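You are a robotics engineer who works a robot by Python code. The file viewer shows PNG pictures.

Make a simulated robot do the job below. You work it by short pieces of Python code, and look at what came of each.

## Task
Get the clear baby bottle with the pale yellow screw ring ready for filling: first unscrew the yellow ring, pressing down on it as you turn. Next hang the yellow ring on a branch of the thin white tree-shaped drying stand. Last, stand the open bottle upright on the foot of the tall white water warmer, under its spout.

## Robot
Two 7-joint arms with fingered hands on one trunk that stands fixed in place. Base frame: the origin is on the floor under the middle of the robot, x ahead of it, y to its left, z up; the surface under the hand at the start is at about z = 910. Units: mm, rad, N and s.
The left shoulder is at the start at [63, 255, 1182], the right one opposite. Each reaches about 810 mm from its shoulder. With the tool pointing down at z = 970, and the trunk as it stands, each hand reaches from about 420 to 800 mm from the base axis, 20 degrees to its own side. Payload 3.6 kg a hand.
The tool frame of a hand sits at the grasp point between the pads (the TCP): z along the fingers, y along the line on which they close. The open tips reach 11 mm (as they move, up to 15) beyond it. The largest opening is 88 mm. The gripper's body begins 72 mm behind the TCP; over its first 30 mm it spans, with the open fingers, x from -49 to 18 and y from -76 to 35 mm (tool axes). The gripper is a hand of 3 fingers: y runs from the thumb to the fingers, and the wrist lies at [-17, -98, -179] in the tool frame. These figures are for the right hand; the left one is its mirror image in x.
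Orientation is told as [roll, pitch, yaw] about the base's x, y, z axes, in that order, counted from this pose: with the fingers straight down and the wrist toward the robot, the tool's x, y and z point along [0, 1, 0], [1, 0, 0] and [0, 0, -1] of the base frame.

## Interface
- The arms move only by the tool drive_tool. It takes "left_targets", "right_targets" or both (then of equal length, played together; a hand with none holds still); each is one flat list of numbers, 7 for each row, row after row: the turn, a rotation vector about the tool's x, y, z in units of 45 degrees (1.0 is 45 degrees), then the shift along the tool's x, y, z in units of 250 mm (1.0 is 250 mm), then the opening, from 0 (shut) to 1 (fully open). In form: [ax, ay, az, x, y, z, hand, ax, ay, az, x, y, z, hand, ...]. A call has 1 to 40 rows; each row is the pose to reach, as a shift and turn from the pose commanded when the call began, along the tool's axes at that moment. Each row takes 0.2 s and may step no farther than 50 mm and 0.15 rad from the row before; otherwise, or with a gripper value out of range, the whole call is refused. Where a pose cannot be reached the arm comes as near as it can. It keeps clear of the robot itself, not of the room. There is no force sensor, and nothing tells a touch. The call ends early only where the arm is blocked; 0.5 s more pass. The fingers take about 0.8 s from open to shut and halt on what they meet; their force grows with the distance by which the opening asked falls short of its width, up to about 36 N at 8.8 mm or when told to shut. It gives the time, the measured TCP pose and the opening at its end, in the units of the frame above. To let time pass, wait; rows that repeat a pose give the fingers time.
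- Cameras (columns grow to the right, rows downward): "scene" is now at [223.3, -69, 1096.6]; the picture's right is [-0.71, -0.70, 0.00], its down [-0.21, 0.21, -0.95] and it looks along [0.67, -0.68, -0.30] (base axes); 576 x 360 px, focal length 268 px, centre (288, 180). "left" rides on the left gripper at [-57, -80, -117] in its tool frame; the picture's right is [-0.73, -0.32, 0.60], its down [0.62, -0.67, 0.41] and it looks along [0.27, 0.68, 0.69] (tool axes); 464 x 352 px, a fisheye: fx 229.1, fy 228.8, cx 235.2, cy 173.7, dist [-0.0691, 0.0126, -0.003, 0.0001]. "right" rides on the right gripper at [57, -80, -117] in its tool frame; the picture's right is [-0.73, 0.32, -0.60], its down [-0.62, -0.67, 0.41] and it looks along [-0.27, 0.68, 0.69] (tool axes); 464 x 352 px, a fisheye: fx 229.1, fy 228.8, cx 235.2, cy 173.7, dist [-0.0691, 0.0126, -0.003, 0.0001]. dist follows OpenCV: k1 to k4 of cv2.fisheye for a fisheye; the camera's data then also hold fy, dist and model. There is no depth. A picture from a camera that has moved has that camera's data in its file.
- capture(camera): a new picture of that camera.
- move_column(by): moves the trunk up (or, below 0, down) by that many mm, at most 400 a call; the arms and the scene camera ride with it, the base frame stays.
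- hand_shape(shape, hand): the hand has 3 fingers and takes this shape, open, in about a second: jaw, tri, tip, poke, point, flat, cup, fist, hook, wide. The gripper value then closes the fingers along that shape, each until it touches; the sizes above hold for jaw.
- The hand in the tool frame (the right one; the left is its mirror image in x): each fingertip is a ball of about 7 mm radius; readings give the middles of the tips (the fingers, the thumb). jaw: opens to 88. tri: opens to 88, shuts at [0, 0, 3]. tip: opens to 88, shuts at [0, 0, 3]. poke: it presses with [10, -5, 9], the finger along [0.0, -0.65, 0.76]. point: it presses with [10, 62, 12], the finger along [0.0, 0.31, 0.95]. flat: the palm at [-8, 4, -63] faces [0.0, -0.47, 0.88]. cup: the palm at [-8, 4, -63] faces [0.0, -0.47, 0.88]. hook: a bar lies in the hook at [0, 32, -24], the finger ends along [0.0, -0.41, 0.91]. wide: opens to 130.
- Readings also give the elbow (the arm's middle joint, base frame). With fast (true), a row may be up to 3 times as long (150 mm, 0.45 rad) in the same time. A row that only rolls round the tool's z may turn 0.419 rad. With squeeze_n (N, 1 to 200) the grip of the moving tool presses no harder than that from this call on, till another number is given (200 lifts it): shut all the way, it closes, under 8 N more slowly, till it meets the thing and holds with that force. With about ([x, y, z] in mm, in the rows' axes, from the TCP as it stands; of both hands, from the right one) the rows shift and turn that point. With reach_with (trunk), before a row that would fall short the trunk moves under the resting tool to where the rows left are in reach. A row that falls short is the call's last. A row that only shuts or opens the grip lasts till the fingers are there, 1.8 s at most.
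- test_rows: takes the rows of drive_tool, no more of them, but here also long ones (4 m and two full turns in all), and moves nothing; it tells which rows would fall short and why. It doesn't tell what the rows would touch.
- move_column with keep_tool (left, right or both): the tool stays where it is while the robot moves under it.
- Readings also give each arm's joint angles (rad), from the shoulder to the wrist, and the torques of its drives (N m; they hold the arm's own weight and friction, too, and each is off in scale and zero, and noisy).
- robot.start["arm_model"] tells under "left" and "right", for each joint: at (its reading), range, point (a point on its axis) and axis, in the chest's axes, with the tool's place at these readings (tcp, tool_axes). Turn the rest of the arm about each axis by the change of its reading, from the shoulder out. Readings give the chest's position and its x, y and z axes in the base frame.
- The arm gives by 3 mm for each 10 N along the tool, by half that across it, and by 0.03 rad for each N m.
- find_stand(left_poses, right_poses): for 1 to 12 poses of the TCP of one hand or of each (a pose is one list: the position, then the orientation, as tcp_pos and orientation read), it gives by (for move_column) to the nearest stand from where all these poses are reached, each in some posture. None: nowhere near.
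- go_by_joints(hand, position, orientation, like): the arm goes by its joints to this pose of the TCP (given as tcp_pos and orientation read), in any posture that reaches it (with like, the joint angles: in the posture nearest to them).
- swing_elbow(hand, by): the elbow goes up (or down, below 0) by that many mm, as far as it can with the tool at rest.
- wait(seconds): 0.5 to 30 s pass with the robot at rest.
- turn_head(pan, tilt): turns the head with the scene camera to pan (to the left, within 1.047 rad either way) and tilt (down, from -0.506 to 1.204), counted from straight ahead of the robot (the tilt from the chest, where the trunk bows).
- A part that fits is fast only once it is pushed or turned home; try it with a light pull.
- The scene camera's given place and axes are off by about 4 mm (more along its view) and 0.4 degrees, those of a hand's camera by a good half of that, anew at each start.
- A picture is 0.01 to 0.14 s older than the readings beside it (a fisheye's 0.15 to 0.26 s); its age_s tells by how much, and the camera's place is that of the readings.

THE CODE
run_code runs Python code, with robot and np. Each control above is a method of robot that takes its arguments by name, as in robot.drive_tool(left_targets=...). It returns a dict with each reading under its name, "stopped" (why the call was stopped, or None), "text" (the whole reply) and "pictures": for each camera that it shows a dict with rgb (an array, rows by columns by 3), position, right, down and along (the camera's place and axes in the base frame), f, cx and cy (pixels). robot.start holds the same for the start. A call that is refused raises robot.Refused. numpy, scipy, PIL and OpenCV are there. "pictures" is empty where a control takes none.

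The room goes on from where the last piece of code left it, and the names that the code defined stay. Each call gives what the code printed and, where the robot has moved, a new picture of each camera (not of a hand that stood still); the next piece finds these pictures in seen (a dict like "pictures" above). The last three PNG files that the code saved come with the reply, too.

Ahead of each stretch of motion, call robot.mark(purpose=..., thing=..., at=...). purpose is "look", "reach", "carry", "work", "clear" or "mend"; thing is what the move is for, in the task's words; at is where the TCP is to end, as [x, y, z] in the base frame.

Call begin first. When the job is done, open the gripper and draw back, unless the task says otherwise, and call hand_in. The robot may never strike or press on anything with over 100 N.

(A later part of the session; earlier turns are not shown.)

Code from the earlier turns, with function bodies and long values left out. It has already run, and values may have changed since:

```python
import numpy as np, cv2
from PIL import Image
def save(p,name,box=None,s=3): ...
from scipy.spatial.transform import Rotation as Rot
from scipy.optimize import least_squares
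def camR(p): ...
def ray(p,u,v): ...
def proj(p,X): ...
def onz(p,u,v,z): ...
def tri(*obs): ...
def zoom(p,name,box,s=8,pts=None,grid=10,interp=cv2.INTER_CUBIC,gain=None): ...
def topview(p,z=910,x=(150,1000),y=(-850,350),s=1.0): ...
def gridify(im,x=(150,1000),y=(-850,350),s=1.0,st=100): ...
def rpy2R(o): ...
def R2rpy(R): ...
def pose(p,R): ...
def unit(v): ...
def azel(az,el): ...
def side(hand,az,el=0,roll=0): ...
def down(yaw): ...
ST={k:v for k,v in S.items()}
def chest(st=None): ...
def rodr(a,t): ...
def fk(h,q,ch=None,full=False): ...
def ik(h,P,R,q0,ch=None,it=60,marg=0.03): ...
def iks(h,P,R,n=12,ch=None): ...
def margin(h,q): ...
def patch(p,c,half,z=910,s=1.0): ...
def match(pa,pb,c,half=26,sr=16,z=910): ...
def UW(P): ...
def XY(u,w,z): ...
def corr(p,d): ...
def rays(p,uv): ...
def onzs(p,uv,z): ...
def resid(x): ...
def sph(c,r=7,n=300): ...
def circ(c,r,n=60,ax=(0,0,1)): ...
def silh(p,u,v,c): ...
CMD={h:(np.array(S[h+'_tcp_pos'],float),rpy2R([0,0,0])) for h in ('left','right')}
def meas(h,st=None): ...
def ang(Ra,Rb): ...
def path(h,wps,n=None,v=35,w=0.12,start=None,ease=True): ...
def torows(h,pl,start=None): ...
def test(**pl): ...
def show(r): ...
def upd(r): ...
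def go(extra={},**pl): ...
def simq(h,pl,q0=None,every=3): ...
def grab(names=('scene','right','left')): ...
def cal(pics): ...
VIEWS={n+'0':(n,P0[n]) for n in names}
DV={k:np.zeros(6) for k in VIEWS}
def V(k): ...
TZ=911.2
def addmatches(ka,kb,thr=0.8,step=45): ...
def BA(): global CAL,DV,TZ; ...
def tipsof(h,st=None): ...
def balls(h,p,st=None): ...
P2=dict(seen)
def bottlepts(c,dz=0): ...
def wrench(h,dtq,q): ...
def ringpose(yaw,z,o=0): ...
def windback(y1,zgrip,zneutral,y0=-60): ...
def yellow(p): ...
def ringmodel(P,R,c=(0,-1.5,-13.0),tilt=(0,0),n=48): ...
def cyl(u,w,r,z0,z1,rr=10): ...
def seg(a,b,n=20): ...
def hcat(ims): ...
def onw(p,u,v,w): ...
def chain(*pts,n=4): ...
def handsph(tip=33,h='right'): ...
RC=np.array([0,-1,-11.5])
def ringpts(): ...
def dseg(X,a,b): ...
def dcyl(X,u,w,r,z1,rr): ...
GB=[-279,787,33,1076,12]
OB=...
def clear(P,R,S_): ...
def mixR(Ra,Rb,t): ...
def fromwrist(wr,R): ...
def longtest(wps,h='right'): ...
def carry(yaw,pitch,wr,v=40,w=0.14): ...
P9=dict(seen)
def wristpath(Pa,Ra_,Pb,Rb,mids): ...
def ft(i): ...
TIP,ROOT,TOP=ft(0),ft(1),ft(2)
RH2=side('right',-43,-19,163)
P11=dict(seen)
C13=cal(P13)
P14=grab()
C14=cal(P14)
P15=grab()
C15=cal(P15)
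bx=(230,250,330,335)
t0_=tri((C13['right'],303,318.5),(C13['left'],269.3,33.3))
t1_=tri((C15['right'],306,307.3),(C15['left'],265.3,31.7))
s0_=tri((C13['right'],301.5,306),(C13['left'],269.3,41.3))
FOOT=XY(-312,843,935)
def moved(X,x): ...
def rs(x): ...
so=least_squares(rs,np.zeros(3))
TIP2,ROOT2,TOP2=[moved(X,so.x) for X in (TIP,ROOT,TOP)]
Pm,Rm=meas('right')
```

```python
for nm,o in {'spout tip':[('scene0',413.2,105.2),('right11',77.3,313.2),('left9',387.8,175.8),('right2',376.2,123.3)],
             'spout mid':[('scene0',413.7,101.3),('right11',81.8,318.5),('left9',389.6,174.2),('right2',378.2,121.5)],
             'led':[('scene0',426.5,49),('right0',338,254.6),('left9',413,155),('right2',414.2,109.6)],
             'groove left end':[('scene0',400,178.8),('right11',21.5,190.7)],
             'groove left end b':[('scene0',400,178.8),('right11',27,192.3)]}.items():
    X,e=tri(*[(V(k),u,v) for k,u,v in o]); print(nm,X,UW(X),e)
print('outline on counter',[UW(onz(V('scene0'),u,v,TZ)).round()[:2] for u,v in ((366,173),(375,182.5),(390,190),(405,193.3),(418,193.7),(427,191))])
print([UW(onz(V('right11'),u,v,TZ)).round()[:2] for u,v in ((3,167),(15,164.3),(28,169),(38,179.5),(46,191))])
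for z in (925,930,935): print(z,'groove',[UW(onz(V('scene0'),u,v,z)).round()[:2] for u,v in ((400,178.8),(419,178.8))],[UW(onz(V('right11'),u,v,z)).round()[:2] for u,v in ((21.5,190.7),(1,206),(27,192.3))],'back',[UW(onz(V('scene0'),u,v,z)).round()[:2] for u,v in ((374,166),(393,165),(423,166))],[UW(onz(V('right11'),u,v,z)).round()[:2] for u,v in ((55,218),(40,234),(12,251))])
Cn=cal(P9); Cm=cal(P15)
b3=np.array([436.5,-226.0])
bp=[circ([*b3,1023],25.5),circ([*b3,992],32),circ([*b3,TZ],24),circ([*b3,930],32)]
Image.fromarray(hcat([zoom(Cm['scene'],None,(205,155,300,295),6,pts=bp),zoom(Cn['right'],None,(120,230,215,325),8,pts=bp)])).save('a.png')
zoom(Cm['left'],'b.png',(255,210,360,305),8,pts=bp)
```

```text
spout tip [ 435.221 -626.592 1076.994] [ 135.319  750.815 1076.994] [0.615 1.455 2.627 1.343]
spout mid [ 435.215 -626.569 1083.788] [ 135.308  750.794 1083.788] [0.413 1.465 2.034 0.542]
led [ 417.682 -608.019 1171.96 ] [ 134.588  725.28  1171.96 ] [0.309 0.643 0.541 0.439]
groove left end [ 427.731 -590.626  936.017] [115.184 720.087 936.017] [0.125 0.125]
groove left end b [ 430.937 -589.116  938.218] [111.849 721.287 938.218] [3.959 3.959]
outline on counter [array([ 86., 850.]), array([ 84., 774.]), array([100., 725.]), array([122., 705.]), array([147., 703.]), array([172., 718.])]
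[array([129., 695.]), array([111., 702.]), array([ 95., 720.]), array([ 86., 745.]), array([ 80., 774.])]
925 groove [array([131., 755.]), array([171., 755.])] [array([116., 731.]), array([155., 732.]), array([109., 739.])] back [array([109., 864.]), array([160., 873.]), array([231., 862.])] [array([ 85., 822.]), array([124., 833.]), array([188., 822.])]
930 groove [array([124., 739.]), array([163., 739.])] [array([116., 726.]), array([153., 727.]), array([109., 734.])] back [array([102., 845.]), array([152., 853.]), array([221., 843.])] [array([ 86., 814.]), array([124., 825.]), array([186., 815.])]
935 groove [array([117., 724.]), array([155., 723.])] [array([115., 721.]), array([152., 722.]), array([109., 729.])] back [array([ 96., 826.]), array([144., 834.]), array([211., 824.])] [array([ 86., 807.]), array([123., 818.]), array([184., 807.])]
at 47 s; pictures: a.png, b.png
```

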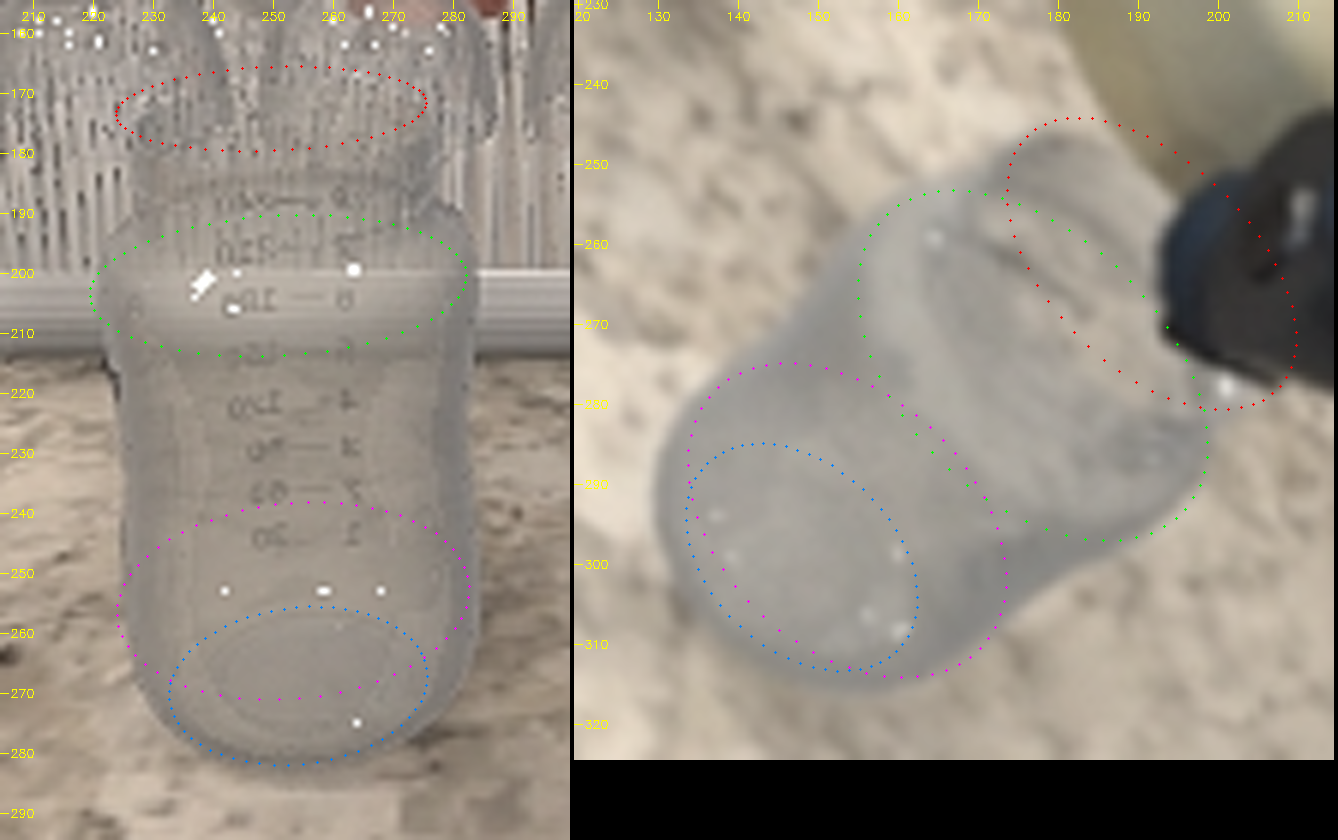

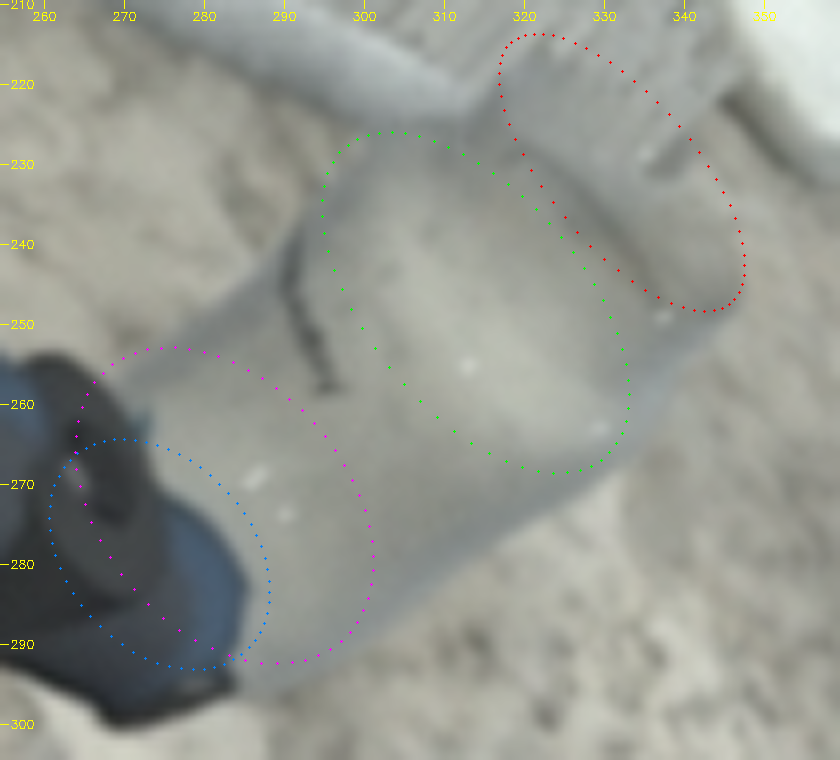

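```python
B3=np.array([435.5,-227.2,0]); SP=np.array([435.2,-626.6,0]); FOOTZ=936.0
def plan_all(azp,el,azw,dz=0,verbose=True):
    RP=side('right',azp,el); RW=side('right',azw,el); GP=B3+[0,0,963]
    out=path('right',[(XY(-322,735,1124),RH2,1)],v=25)
    PG=GP-RP[:,2]*70+[0,0,5]
    wa=out[-1][0]+RH2@[-17,-98,-179]; wb=PG+RP@[-17,-98,-179]
    mids=[]
    for tp,tr,off in ((0.35,0.25,(0,-20,45)),(0.8,0.8,(0,-25,45))):
        R=mixR(RH2,RP,tr); mids.append((fromwrist(wa+(wb-wa)*tp+np.array(off),R),R,1))
    app=path('right',mids+[(PG,RP,1)],start=out[-1],v=40,w=0.14)
    gr=path('right',[(GP,RP,1)],start=app[-1],v=20)
    ca=path('right',[(GP+[0,0,40],RP,0),(XY(20,520,1005),mixR(RP,RW,0.5),0),(XY(125,640,1003),RW,0),(SP+[0,0,1000],RW,0),(SP+[0,0,988],RW,0)],start=gr[-1])
    c,C=chest(); ch=(c+[0,0,dz],C); q=np.array(ST['right_joint angles'])
    for nm,pl in (('out',out),('app',app),('grasp',gr),('carry',ca)):
        lo=1e9; em=0; mg=9
        for p,R,o in pl:
            q,e=ik('right',p,R,q,ch if nm!='out' else None); pts=fk('right',q,ch if nm!='out' else None,True)[2]; em=max(em,e); lo=min(lo,pts[3][2]); mg=min(mg,margin('right',q))
        print(' ',nm,len(pl),q.round(2),'elb',pts[3].round(),'w',UW(pts[3])[1].round(),'lowest',round(lo),'err',round(em,3),'margin',round(mg,2))
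    return out,app,gr,ca
for a in ((75,-22,-20,0),(60,-25,-20,0),(45,-22,-20,130),(60,-22,-20,130)):
    print(a); plan_all(*a)
```

```text
(75, -22, -20, 0)
  out 6 [ 1.28  0.41 -0.65  1.31  0.34 -1.14 -1.05] elb [ 343. -361. 1088.] w 498.0 lowest 1088 err 0.0 margin 0.76
  app 22 [ 0.17  0.03  0.69  2.25  1.17 -1.61  0.54] elb [ 103. -282.  871.] w 272.0 lowest 871 err 0.0 margin 0.26
  grasp 6 [ 0.11 -0.13  0.53  2.26  1.   -1.49  0.46] elb [  89. -228.  869.] w 224.0 lowest 869 err 0.0 margin 0.25
  carry 21 [ 0.53 -0.11  0.99  2.06 -0.27 -0.91  1.13] elb [ 206. -242.  902.] w 317.0 lowest 870 err 0.156 margin 0.03
(60, -25, -20, 0)
  out 6 [ 1.28  0.41 -0.65  1.31  0.34 -1.14 -1.05] elb [ 343. -361. 1088.] w 498.0 lowest 1088 err 0.0 margin 0.76
  app 22 [ 0.12 -0.18  0.72  2.48  0.89 -1.59  0.58] elb [  89. -217.  871.] w 216.0 lowest 870 err 0.013 margin 0.03
  grasp 6 [ 0.07 -0.37  0.53  2.42  0.68 -1.43  0.44] elb [  78. -155.  883.] w 165.0 lowest 872 err 0.01 margin 0.03
  carry 19 [ 0.57 -0.12  1.    2.07 -0.3  -0.96  1.08] elb [ 217. -241.  908.] w 324.0 lowest 881 err 0.219 margin 0.03
(45, -22, -20, 130)
  out 6 [ 1.28  0.41 -0.65  1.31  0.34 -1.14 -1.05] elb [ 343. -361. 1088.] w 498.0 lowest 1088 err 0.0 margin 0.76
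  app 23 [-0.41 -0.16  0.37  2.27  0.87 -0.67  0.48] elb [ -68. -215. 1029.] w 104.0 lowest 1001 err 0.0 margin 0.18
  grasp 6 [-0.29 -0.25  0.26  2.11  0.73 -0.59  0.43] elb [ -28. -183. 1020.] w 110.0 lowest 1020 err 0.0 margin 0.15
  carry 17 [ 0.28 -0.1   0.91  1.76 -0.36 -0.53  1.5 ] elb [ 134. -246. 1006.] w 269.0 lowest 1002 err 0.0 margin 0.03
(60, -22, -20, 130)
  out 6 [ 1.28  0.41 -0.65  1.31  0.34 -1.14 -1.05] elb [ 343. -361. 1088.] w 498.0 lowest 1088 err 0.0 margin 0.76
  app 22 [-0.29  0.02  0.46  2.14  1.17 -0.89  0.32] elb [ -33. -273. 1014.] w 169.0 lowest 1008 err 0.0 margin 0.32
  grasp 6 [-0.21 -0.09  0.31  2.03  1.02 -0.8   0.27] elb [ -10. -235. 1007.] w 160.0 lowest 1007 err 0.0 margin 0.32
  carry 19 [ 0.28 -0.09  0.91  1.76 -0.36 -0.53  1.51] elb [ 133. -247. 1005.] w 269.0 lowest 1002 err 0.0 margin 0.03
at 47 s; pictures: none, as the robot has not moved
```

```python
OUT=XY(-321,722,1128)
out=path('right',[(OUT,RH2,1)],v=24)
TIP0,ROOT0,TOP0=TIP,ROOT,TOP; TIP,ROOT,TOP=TIP2,ROOT2,TOP2
print([min(clear(p,R,handsph(51)).values()) for p,R,o in out])
robot.mark(purpose='clear',thing='yellow ring on the branch',at=[float(a) for a in OUT])
r=go(right=out)
P16=grab(); C16=cal(P16)
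zoom(C16['right'],'a.png',(60,150,280,345),5,pts=[seg(TIP,ROOT),seg(ROOT,TOP)])
Image.fromarray(hcat([zoom(C16['scene'],None,(150,40,245,160),7),zoom(C16['left'],None,(205,20,290,125),8)])).save('b.png')
```

```text
[14.4, 21.5, 31.7, 37.6, 42.7, 49.1, 53.0]
left [ 482.6  -92.  1037.4] err [ 1.4 -0.6 -0.9] [-0.2  0.1  0.1] open 87.8 
   q [1.066, 0.415, -1.115, 1.813, 1.08, -0.55, 1.326] elb [311.9, 357.5, 1019.2] 
   tq [17.34, -1.09, 3.16, 1.72, -0.06, 0.17, -0.02]
right [ 734.9 -282.9 1128.9] err [-2.6  0.6  0.9] [ 0.1  0.  -0.2] open 87.8 
   q [1.267, 0.412, -0.649, 1.396, 0.316, -1.21, -1.012] elb [340.9, -365.2, 1083.8] 
   tq [16.04, 1.49, 4.11, 1.85, -0.11, 0.64, -0.23]
t 49.2 stopped None chest [47.3, 0.3, 1182.0]
at 49 s; pictures: scene, right, a.png, b.png
```

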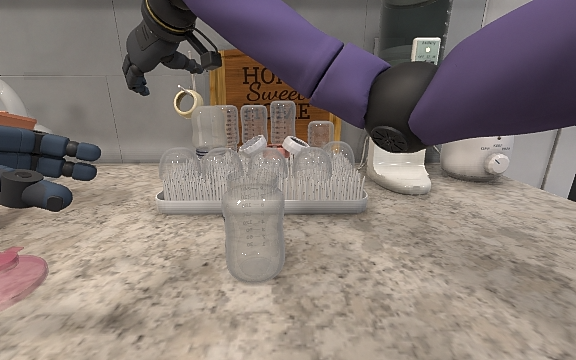

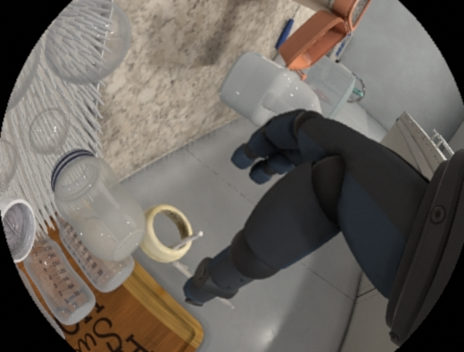

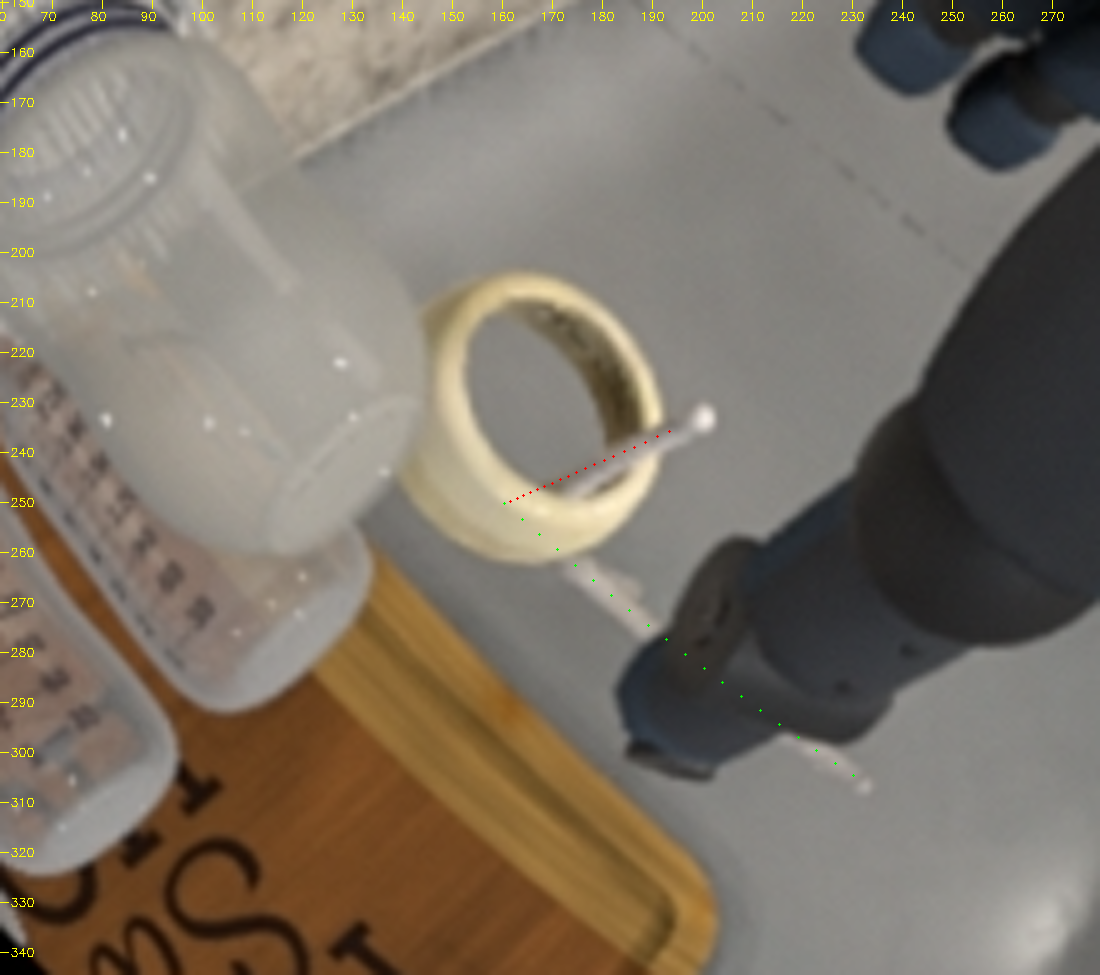

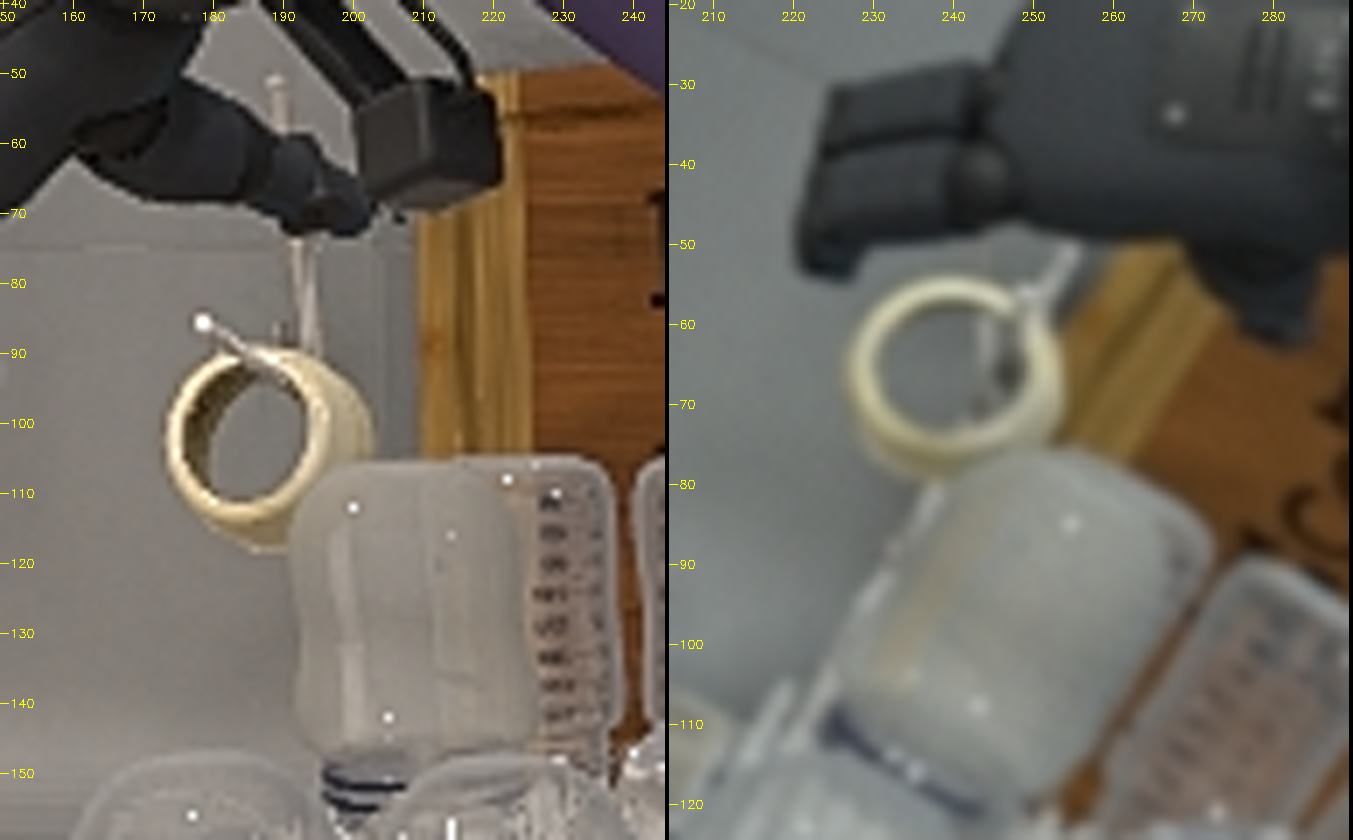

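```python
holes={'right':[(163.5,208.7),(155.5,213.5),(152.7,224),(156,236),(163,245),(173,249.5),(181,248),(188,232),(185,222),(178,213.7),(171,209.8)],
       'scene':[(175.6,101),(177,95.5),(181,92),(193.6,100),(192.3,106),(188,110.5),(184,111.5),(179,109.8),(176.3,105.5)],
       'left':[(230.3,65.5),(232.5,59.5),(238,57),(243,57.7),(248.8,65.5),(246.5,71.5),(240,74.2),(233.5,71.8)]}
def rpose(x):
    a=azel(x[3],x[4]); return XY(*x[:3]),a
def rs(x):
    c,a=rpose(x); r=[]
    for n,pts in holes.items():
        uv=proj(C16[n],circ(c,21.7,360,a))
        r+=[np.linalg.norm(uv-np.array(p),axis=1).min() for p in pts]
    return r
so=least_squares(rs,[-328,812,1082,-45,-15],diff_step=1e-3,x_scale=[1,1,1,2,2]); print(so.x,np.round(np.abs(so.fun).mean(),2))
c,a=rpose(so.x); xx=unit(np.cross([0,0,1],a)); Rr=np.array([xx,np.cross(a,xx),a]).T
tp=tri((C16['right'],200.3,233),(C16['scene'],178.5,85.5),(C16['left'],249.5,56.5)); print('tip',UW(tp[0]),tp[1]); TIP=tp[0]
print(clear(c-Rr@RC,Rr,ringpts()))
rm=ringmodel(c-Rr@RC,Rr,RC)
Image.fromarray(hcat([zoom(C16['right'],None,(110,180,220,280),8,pts=rm+[cyl(*GB[:3],1000,GB[3],GB[4])]),zoom(C16['scene'],None,(165,75,215,130),12,pts=rm)])).save('a.png')
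```

```text
[-332.473  810.216 1084.932  -57.274  -20.155] 0.54
tip [-322.905  763.101 1114.909] [1.527 0.68  0.902]
{'branch': 1.1, 'trunk': -0.2, 'green': 3.4, 'grad': 28.2}
at 49 s; pictures: a.png
```

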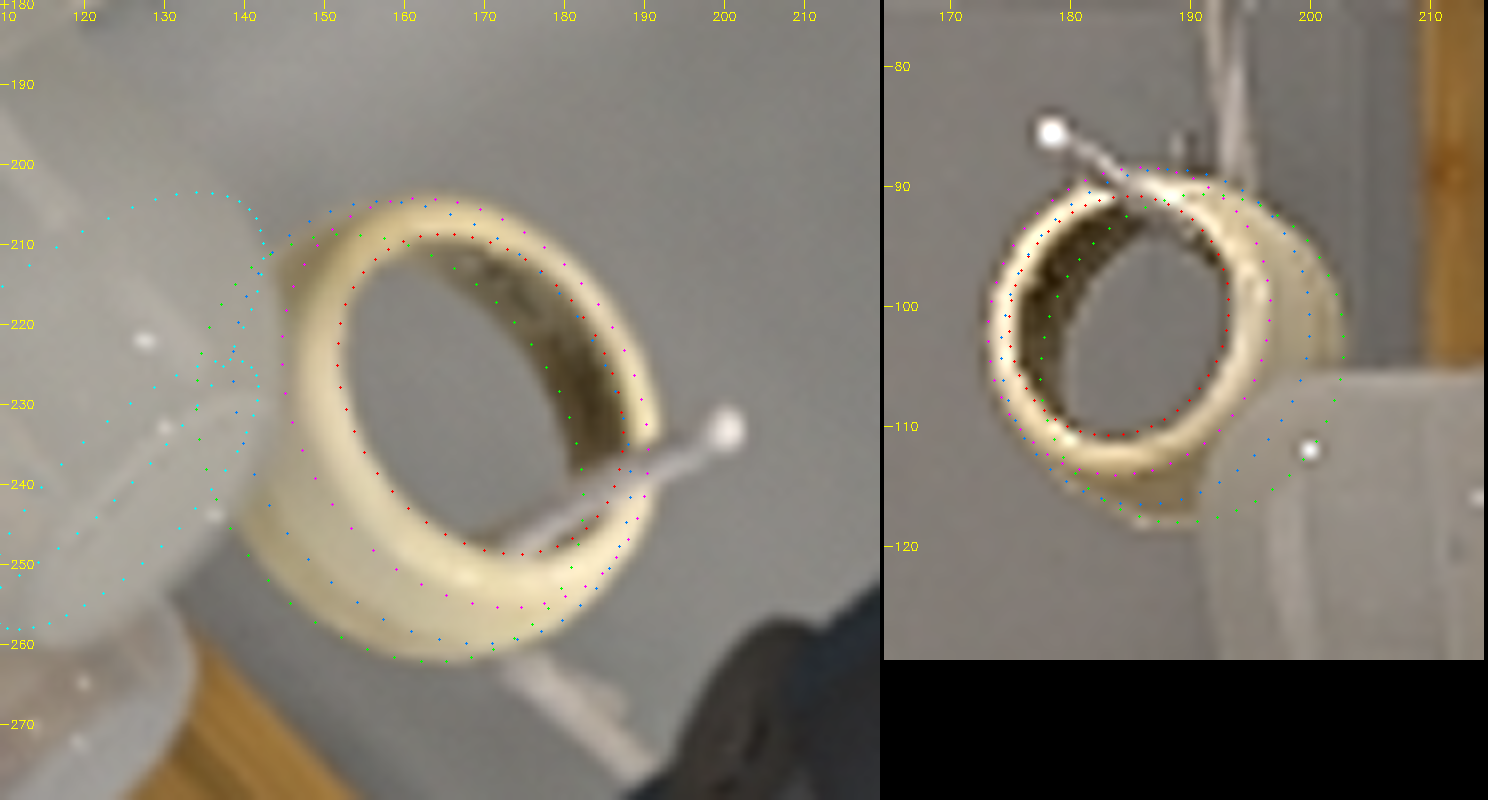

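```python
def ringX(c,a):
    xx=unit(np.cross([0,0,1],a)); Rr=np.array([xx,np.cross(a,xx),a]).T; return c+(ringpts()[:,:3]-RC)@Rr.T
X=ringX(c,a); print('now: sharp',dcyl(X,-279,786,32.5,1075,0.01).min().round(1),'round',dcyl(X,*GB).min().round(1))
for nm,(T_,R_,O_) in {'leaning':(TIP,ROOT,TOP),'upright':(TIP0,ROOT0,TOP0)}.items():
  print(nm)
  for az in (-45,-30,-15,0):
    row=[]
    for s in (0.1,0.3,0.5,0.6,0.65,0.7):
        pt=T_+(R_-T_)*s+[0,0,2.8]; aa=azel(az,-22); up=azel(az,68); cc=pt-21.7*up-1.5*aa; X=ringX(cc,aa)
        row.append((int(UW(pt)[1]),round(dcyl(X,-279,786,32.5,1075,0.01).min()),round(dcyl(X,*GB).min()),round((dseg(X,R_-[0,0,150],O_)-3.5).min())))
    print(az,row)
```

```text
now: sharp 0.8 round 3.4
leaning
-45 [(771, -8, -7, 46), (787, -11, -11, 30), (803, -11, -11, 14), (811, -9, -9, 6), (815, -7, -7, 2), (819, -5, -5, -1)]
-30 [(771, -8, -7, 45), (787, -10, -10, 29), (803, -11, -10, 13), (811, -8, -7, 6), (815, -6, -5, 2), (819, -3, -3, -2)]
-15 [(771, -7, -5, 42), (787, -10, -10, 26), (803, -10, -9, 11), (811, -5, -5, 4), (815, -3, -3, 0), (819, 0, 0, -3)]
0 [(771, -7, -5, 38), (787, -10, -9, 23), (803, -8, -7, 8), (811, -3, -3, 0), (815, -1, -1, -3), (819, 2, 2, -2)]
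upright
-45 [(770, -11, -11, 46), (786, -16, -16, 30), (802, -16, -16, 14), (810, -14, -14, 6), (814, -12, -12, 2), (818, -10, -10, -2)]
-30 [(770, -12, -12, 44), (786, -15, -15, 29), (802, -14, -14, 13), (810, -13, -13, 5), (814, -11, -11, 1), (818, -7, -7, -3)]
-15 [(770, -11, -11, 41), (786, -15, -15, 26), (802, -14, -14, 10), (810, -11, -11, 2), (814, -8, -8, -1), (818, -5, -5, -3)]
0 [(770, -10, -10, 38), (786, -13, -13, 22), (802, -14, -14, 7), (810, -9, -9, -1), (814, -7, -7, -3), (818, -4, -4, -3)]
at 49 s; pictures: none, as the robot has not moved
```

```python
robot.mark(purpose='reach',thing='open baby bottle: raise the trunk to keep the elbow off the counter',at=[float(a) for a in OUT])
r=robot.move_column(by=150,keep_tool='right'); upd(r); show(r); print(r['chest axes'],r['left_orientation'])
```

```text
left [ 481.4  -92.5 1188.3] err [  0.2  -1.1 150. ] [-0.2  0.1  0.1] open 87.8 
   q [0.846, 0.271, -0.859, 1.686, 1.164, -0.733, 1.035] elb [268.7, 315.5, 1134.6] 
   tq [17.89, -1.54, 2.04, 2.65, 0.05, 0.17, -0.02]
right [ 736.  -282.2 1126.1] err [-1.5  1.3 -1.9] [ 0.1 -0.  -0.2] open 87.8 
   q [1.004, 0.347, -0.703, 1.145, 0.152, -0.838, -0.918] elb [294.2, -342.8, 1182.5] 
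   tq [16.21, 1.59, 3.76, 3.49, -0.02, 0.52, -0.15]
t 52.0 stopped None chest [16.6, -0.8, 1331.2]
[[0.9994, 0.0, -0.035], [0.0, 1.0, 0.0003], [0.035, -0.0003, 0.9994]] [-1.226, 0.001, -0.313]
at 52 s; pictures: scene, left
```

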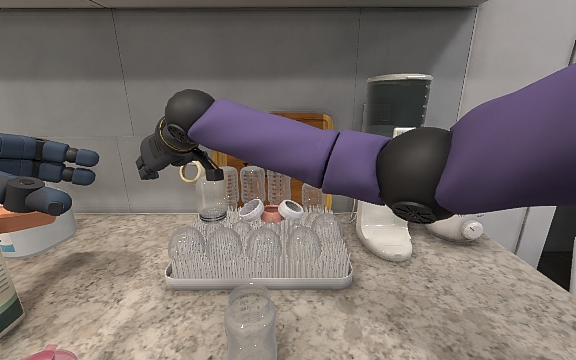

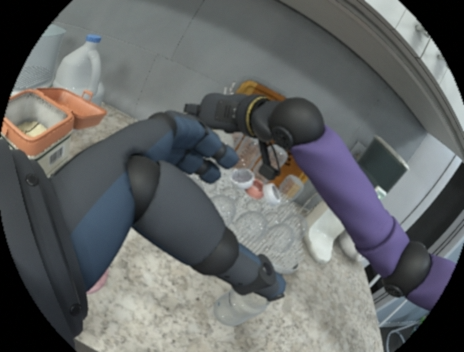

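```python
CMD['left']=meas('left')
RP=side('right',55,-22); RW=side('right',-22,-22); GP=B3+[0,0,963]
PG=GP-RP[:,2]*72+[0,0,6]
P_,R_=CMD['right']
wa=P_+R_@[-17,-98,-179]; wb=PG+RP@[-17,-98,-179]; print(wa,wb,np.degrees(ang(R_,RP)))
def dbox(X,lo,hi):
    Y=UW(X); d=np.maximum(np.array(lo)-Y,Y-np.array(hi)); return np.linalg.norm(np.maximum(d,0),axis=1)+np.minimum(d.max(1),0)
bu,bw,_=UW(B3)
OB2={'bottle':lambda X:dcyl(X,bu,bw,32,1024,3),'rack':lambda X:dbox(X,(-335,610,900),(45,900,1012)),'counter':lambda X:X[:,2]-911,
     'left':lambda X:dseg(X,meas('left')[0],meas('left')[0]+np.array([-40,190,50]))-65,'green':OB['green'],'branch':OB['branch'],'trunk':OB['trunk']}
def clear2(P,R,S_,OBx):
    X=P+S_[:,:3]@R.T; return {k:int(round(float((f(X)-S_[:,3]).min()))) for k,f in OBx.items()}
def mixAx(Ra_,Rb,t): return mixR(Ra_,Rb,t)
mids=[(XY(-250,620,1122),mixR(R_,RP,0.17),1),(XY(-110,505,1095),mixR(R_,RP,0.55),1),(XY(-62,468,1035),mixR(R_,RP,0.87),1)]
app=path('right',mids+[(PG,RP,1)],v=40,w=0.142)
q=np.array(ST['right_joint angles'])
for p,R,o in app:
    q,e=ik('right',p,R,q); pts=fk('right',q,full=True)[2]
    print(UW(p).round(),q.round(1),round(e,3),'elb',pts[3].round(),'wr',pts[5].round(),list(clear2(p,R,handsph(51),OB2).values()))
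gr=path('right',[(GP,RP,1)],start=app[-1],v=20)
print(len(app),longtest(app),longtest(app+gr))
```

```text
[ 563.9   -243.001 1228.74 ] [ 218.086 -366.842 1047.264] 161.0678916330858
[-315.  713. 1128.] [ 1.   0.4 -0.7  1.2  0.2 -0.9 -0.9] 0.0 elb [ 290. -346. 1177.] wr [ 554. -242. 1230.] [127, 89, 186, 64, 70, 57, 106]
[-304.  695. 1127.] [ 0.9  0.4 -0.7  1.3  0.2 -0.9 -0.8] 0.0 elb [ 278. -354. 1164.] wr [ 535. -240. 1233.] [115, 88, 188, 56, 80, 65, 128]
[-288.  669. 1126.] [ 0.8  0.4 -0.6  1.5  0.2 -1.  -0.7] 0.0 elb [ 262. -363. 1148.] wr [ 508. -238. 1237.] [103, 89, 190, 49, 101, 83, 148]
[-266.  638. 1124.] [ 0.7  0.4 -0.5  1.7  0.2 -1.1 -0.6] 0.0 elb [ 242. -372. 1130.] wr [ 474. -239. 1241.] [98, 92, 193, 43, 123, 110, 173]
[-244.  614. 1121.] [ 0.7  0.5 -0.5  1.8  0.2 -1.2 -0.5] 0.0 elb [ 222. -378. 1115.] wr [ 444. -246. 1244.] [102, 95, 196, 43, 138, 133, 194]
[-222.  593. 1119.] [ 0.6  0.5 -0.4  1.9  0.2 -1.2 -0.4] 0.0 elb [ 200. -384. 1101.] wr [ 416. -256. 1245.] [107, 92, 192, 49, 154, 156, 214]
[-199.  574. 1116.] [ 0.5  0.5 -0.3  2.   0.2 -1.3 -0.3] 0.0 elb [ 177. -388. 1088.] wr [ 388. -268. 1245.] [97, 93, 184, 54, 170, 179, 235]
[-177.  556. 1113.] [ 0.4  0.5 -0.2  2.1  0.3 -1.3 -0.2] 0.0 elb [ 152. -391. 1076.] wr [ 362. -280. 1243.] [80, 98, 178, 59, 187, 202, 255]
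[-157.  540. 1109.] [ 0.3  0.5 -0.1  2.2  0.3 -1.3 -0.1] 0.0 elb [ 126. -391. 1066.] wr [ 337. -294. 1239.] [69, 107, 171, 69, 204, 224, 275]
[-138.  526. 1105.] [ 0.2  0.4 -0.   2.3  0.4 -1.3 -0. ] 0.0 elb [ 100. -388. 1056.] wr [ 314. -307. 1233.] [62, 117, 165, 81, 220, 244, 294]
[-122.  514. 1100.] [ 0.1  0.4  0.1  2.3  0.4 -1.3  0. ] 0.0 elb [  74. -381. 1048.] wr [ 294. -320. 1225.] [59, 116, 158, 92, 234, 261, 310]
[-109.  505. 1095.] [-0.   0.4  0.1  2.4  0.5 -1.2  0.1] 0.0 elb [  50. -371. 1042.] wr [ 278. -331. 1216.] [58, 115, 152, 104, 245, 276, 324]
[ -98.  496. 1088.] [-0.1  0.3  0.2  2.4  0.5 -1.2  0.1] 0.0 elb [  27. -359. 1037.] wr [ 262. -341. 1204.] [59, 111, 146, 117, 256, 290, 338]
[ -87.  487. 1080.] [-0.2  0.3  0.3  2.4  0.6 -1.1  0.2] 0.0 elb [   3. -345. 1033.] wr [ 247. -350. 1189.] [62, 107, 139, 131, 267, 304, 351]
[ -77.  480. 1070.] [-0.2  0.2  0.3  2.4  0.7 -1.1  0.2] 0.0 elb [ -19. -329. 1032.] wr [ 232. -358. 1172.] [65, 103, 131, 145, 277, 317, 365]
[ -69.  474. 1059.] [-0.3  0.2  0.4  2.4  0.8 -1.   0.2] 0.0 elb [ -38. -314. 1032.] wr [ 220. -365. 1153.] [57, 97, 122, 158, 286, 328, 377]
[ -64.  470. 1048.] [-0.3  0.1  0.4  2.3  0.8 -1.   0.3] 0.0 elb [ -52. -298. 1033.] wr [ 210. -369. 1132.] [50, 92, 113, 171, 293, 336, 386]
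[ -62.  468. 1035.] [-0.4  0.1  0.4  2.3  0.9 -0.9  0.3] 0.0 elb [ -60. -284. 1034.] wr [ 205. -372. 1111.] [45, 85, 105, 183, 296, 341, 392]
[ -66.  470. 1021.] [-0.4  0.   0.4  2.2  1.  -0.9  0.3] 0.0 elb [ -60. -270. 1033.] wr [ 206. -372. 1087.] [40, 73, 95, 195, 292, 341, 392]
[ -73.  475. 1009.] [-0.3 -0.   0.4  2.1  1.  -0.9  0.3] 0.0 elb [ -54. -259. 1031.] wr [ 211. -370. 1068.] [39, 66, 84, 203, 284, 338, 385]
[ -78.  478. 1000.] [-0.3 -0.   0.4  2.1  1.  -0.8  0.3] 0.0 elb [ -49. -253. 1029.] wr [ 216. -368. 1054.] [39, 62, 73, 207, 278, 335, 378]
[-82. 480. 996.] [-0.3 -0.1  0.4  2.1  1.1 -0.8  0.3] 0.0 elb [ -46. -250. 1028.] wr [ 218. -367. 1048.] [39, 61, 67, 207, 275, 333, 375]
22 every row is in reach every row is in reach
at 52 s; pictures: scene
```

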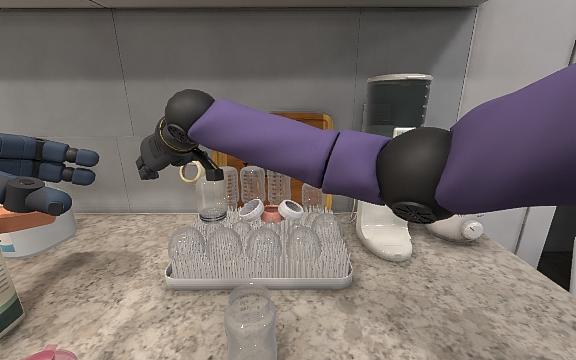

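```python
robot.mark(purpose='reach',thing='open baby bottle',at=[float(a) for a in PG])
r=go(right=app)
P17=grab(); C17=cal(P17)
def bpts(b,z0=None):
    z0=TZ if z0 is None else z0
    return [circ([*b,z0+112],24.5),circ([*b,z0+81],32),circ([*b,z0],24),circ([*b,z0+20],32)]
zoom(C17['right'],'a.png',(90,130,280,320),6,pts=bpts(B3[:2]))
Image.fromarray(hcat([zoom(C17['scene'],None,(200,265,340,360),6,pts=bpts(B3[:2])),zoom(C17['left'],None,(200,260,290,340),7,pts=bpts(B3[:2]))])).save('b.png')
```

```text
left [ 481.8  -92.1 1188.5] err [0.4 0.4 0.2] [0. 0. 0.] open 87.8 
   q [0.836, 0.26, -0.845, 1.674, 1.169, -0.74, 1.012] elb [266.6, 314.1, 1130.2] 
   tq [16.76, -1.46, 2.09, 2.23, 0.08, 0.13, 0.02]
right [ 393.7 -280.4  996.2] err [-3.5  1.5  0.2] [0.  0.2 0.1] open 87.8 
   q [-0.415, 0.211, 0.243, 2.075, 1.038, -0.553, 0.545] elb [-73.4, -328.2, 1046.8] 
   tq [0.29, 4.02, 1.7, 4.99, 0.39, 0.56, -0.17]
t 56.7 stopped None chest [14.7, -0.7, 1333.1]
at 57 s; pictures: scene, right, a.png, b.png
```

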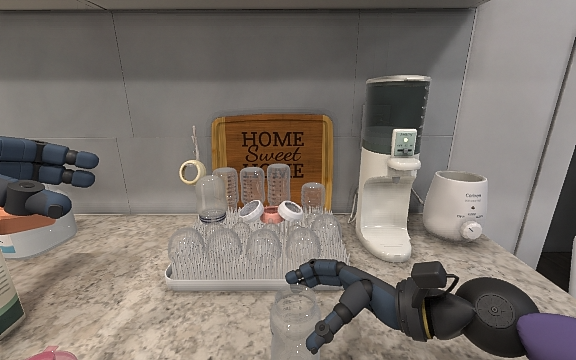

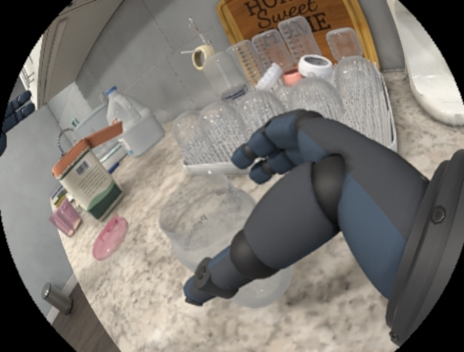

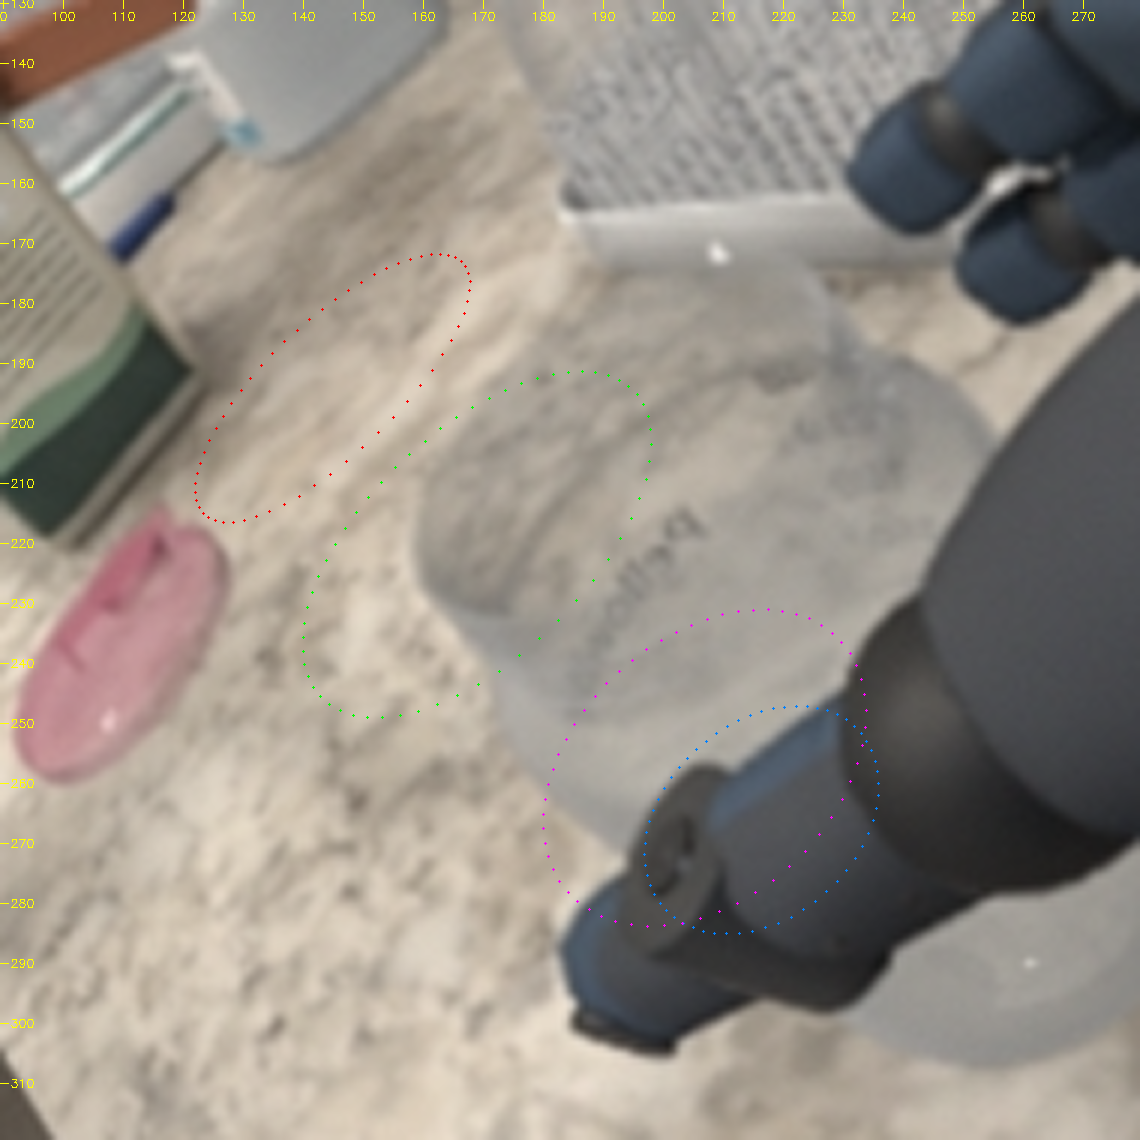

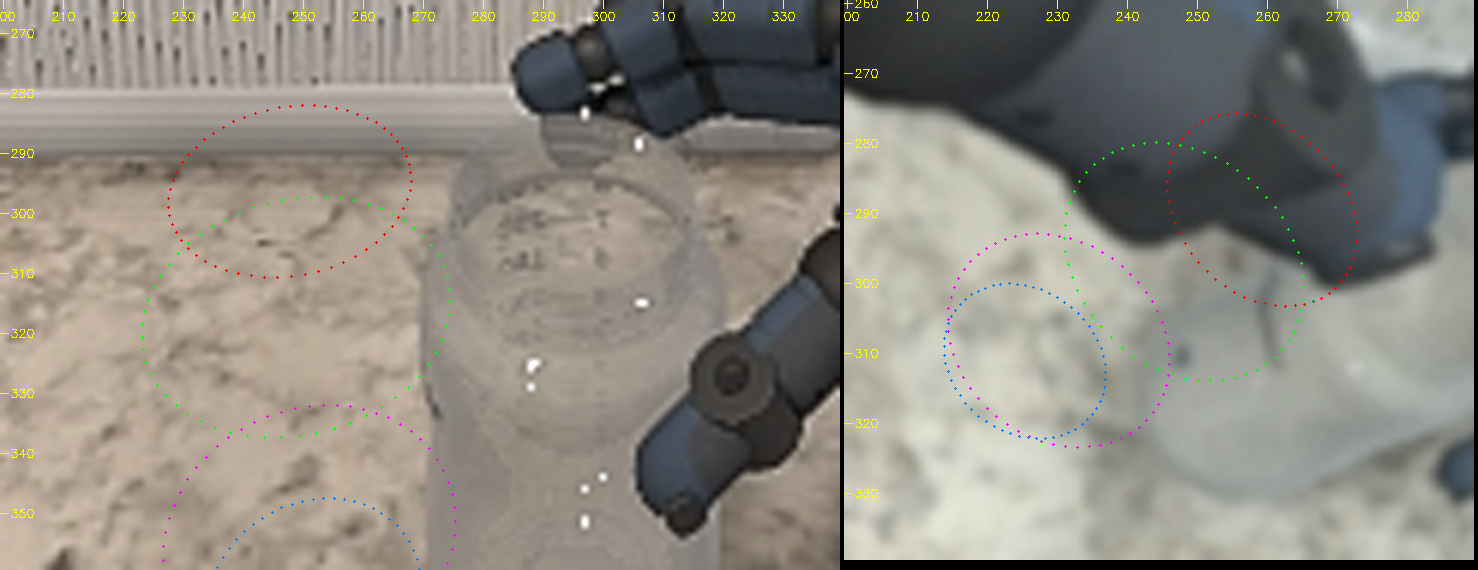

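```python
prof=[(0,23),(3,27.5),(8,30.5),(20,32.2),(35,31.5),(50,30.5),(65,31.3),(80,32.2),(88,31),(94,25.5),(112,24.5)]
def bsil(p,b,z0,ax=(0,0,1)):
    ax=unit(ax); zs=np.arange(0,112.1,2); rs_=np.interp(zs,*zip(*prof)); m=np.zeros((1600,2400),np.uint8); ellipses=[]
    for z,r_ in zip(zs,rs_):
        ellipses.append(proj(p,circ(np.r_[b,z0]+z*ax,r_,72,ax)))
    return ellipses
def sdist(ell,pt):
    return min(-cv2.pointPolygonTest(e.astype(np.float32),(float(pt[0]),float(pt[1])),True) for e in ell)
edges={'scene':[(269.5,312),(269.8,322),(271,340),(270.7,355),(320,312),(319.5,355),(274.7,297),(315,297)],
       'right':[(159,220),(161,208),(173,246),(180,260),(190,268),(226,179),(245,193),(254,204),(240,304),(256,307),(270,304.5)],
       'left':[(242.3,314),(244.5,322),(251,328.5),(259,330.5),(276,324)]}
def rs(x):
    r=[]
    for n,pts in edges.items():
        ell=bsil(C17[n],x[:2],TZ); r+=[sdist(ell,p) for p in pts]
    return r
so=least_squares(rs,[398,-268],diff_step=5e-4); print(so.x,UW([*so.x,0]),so.fun.round(1))
B4=np.r_[so.x,0]; Pm,Rm=meas('right'); print('axis in tool',Rm.T@(B4+[0,0,Pm[2]]-Pm))
zoom(C17['right'],'a.png',(130,140,310,320),6,pts=bpts(B4[:2]))
Image.fromarray(hcat([zoom(C17['scene'],None,(240,255,360,360),6,pts=bpts(B4[:2])),zoom(C17['left'],None,(225,260,325,345),7,pts=bpts(B4[:2]))])).save('b.png')
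zoom(C17['scene'],'c.png',(140,60,500,300),4)
```

```text
[ 394.363 -268.658] [-88.887 468.826   0.   ] [ 1.1  0.6  0.5  0.4 -0.4 -0.   0.9 -0.7 -2.8 -2.5 -1.2 -0.6 -1.6 -1.  -1.6 -3.  -0.   0.3  1.6 -1.5 -1.6 -0.6  0.7  1.2]
axis in tool [ 3.75  -6.174  9.281]
at 57 s; pictures: a.png, b.png, c.png
```

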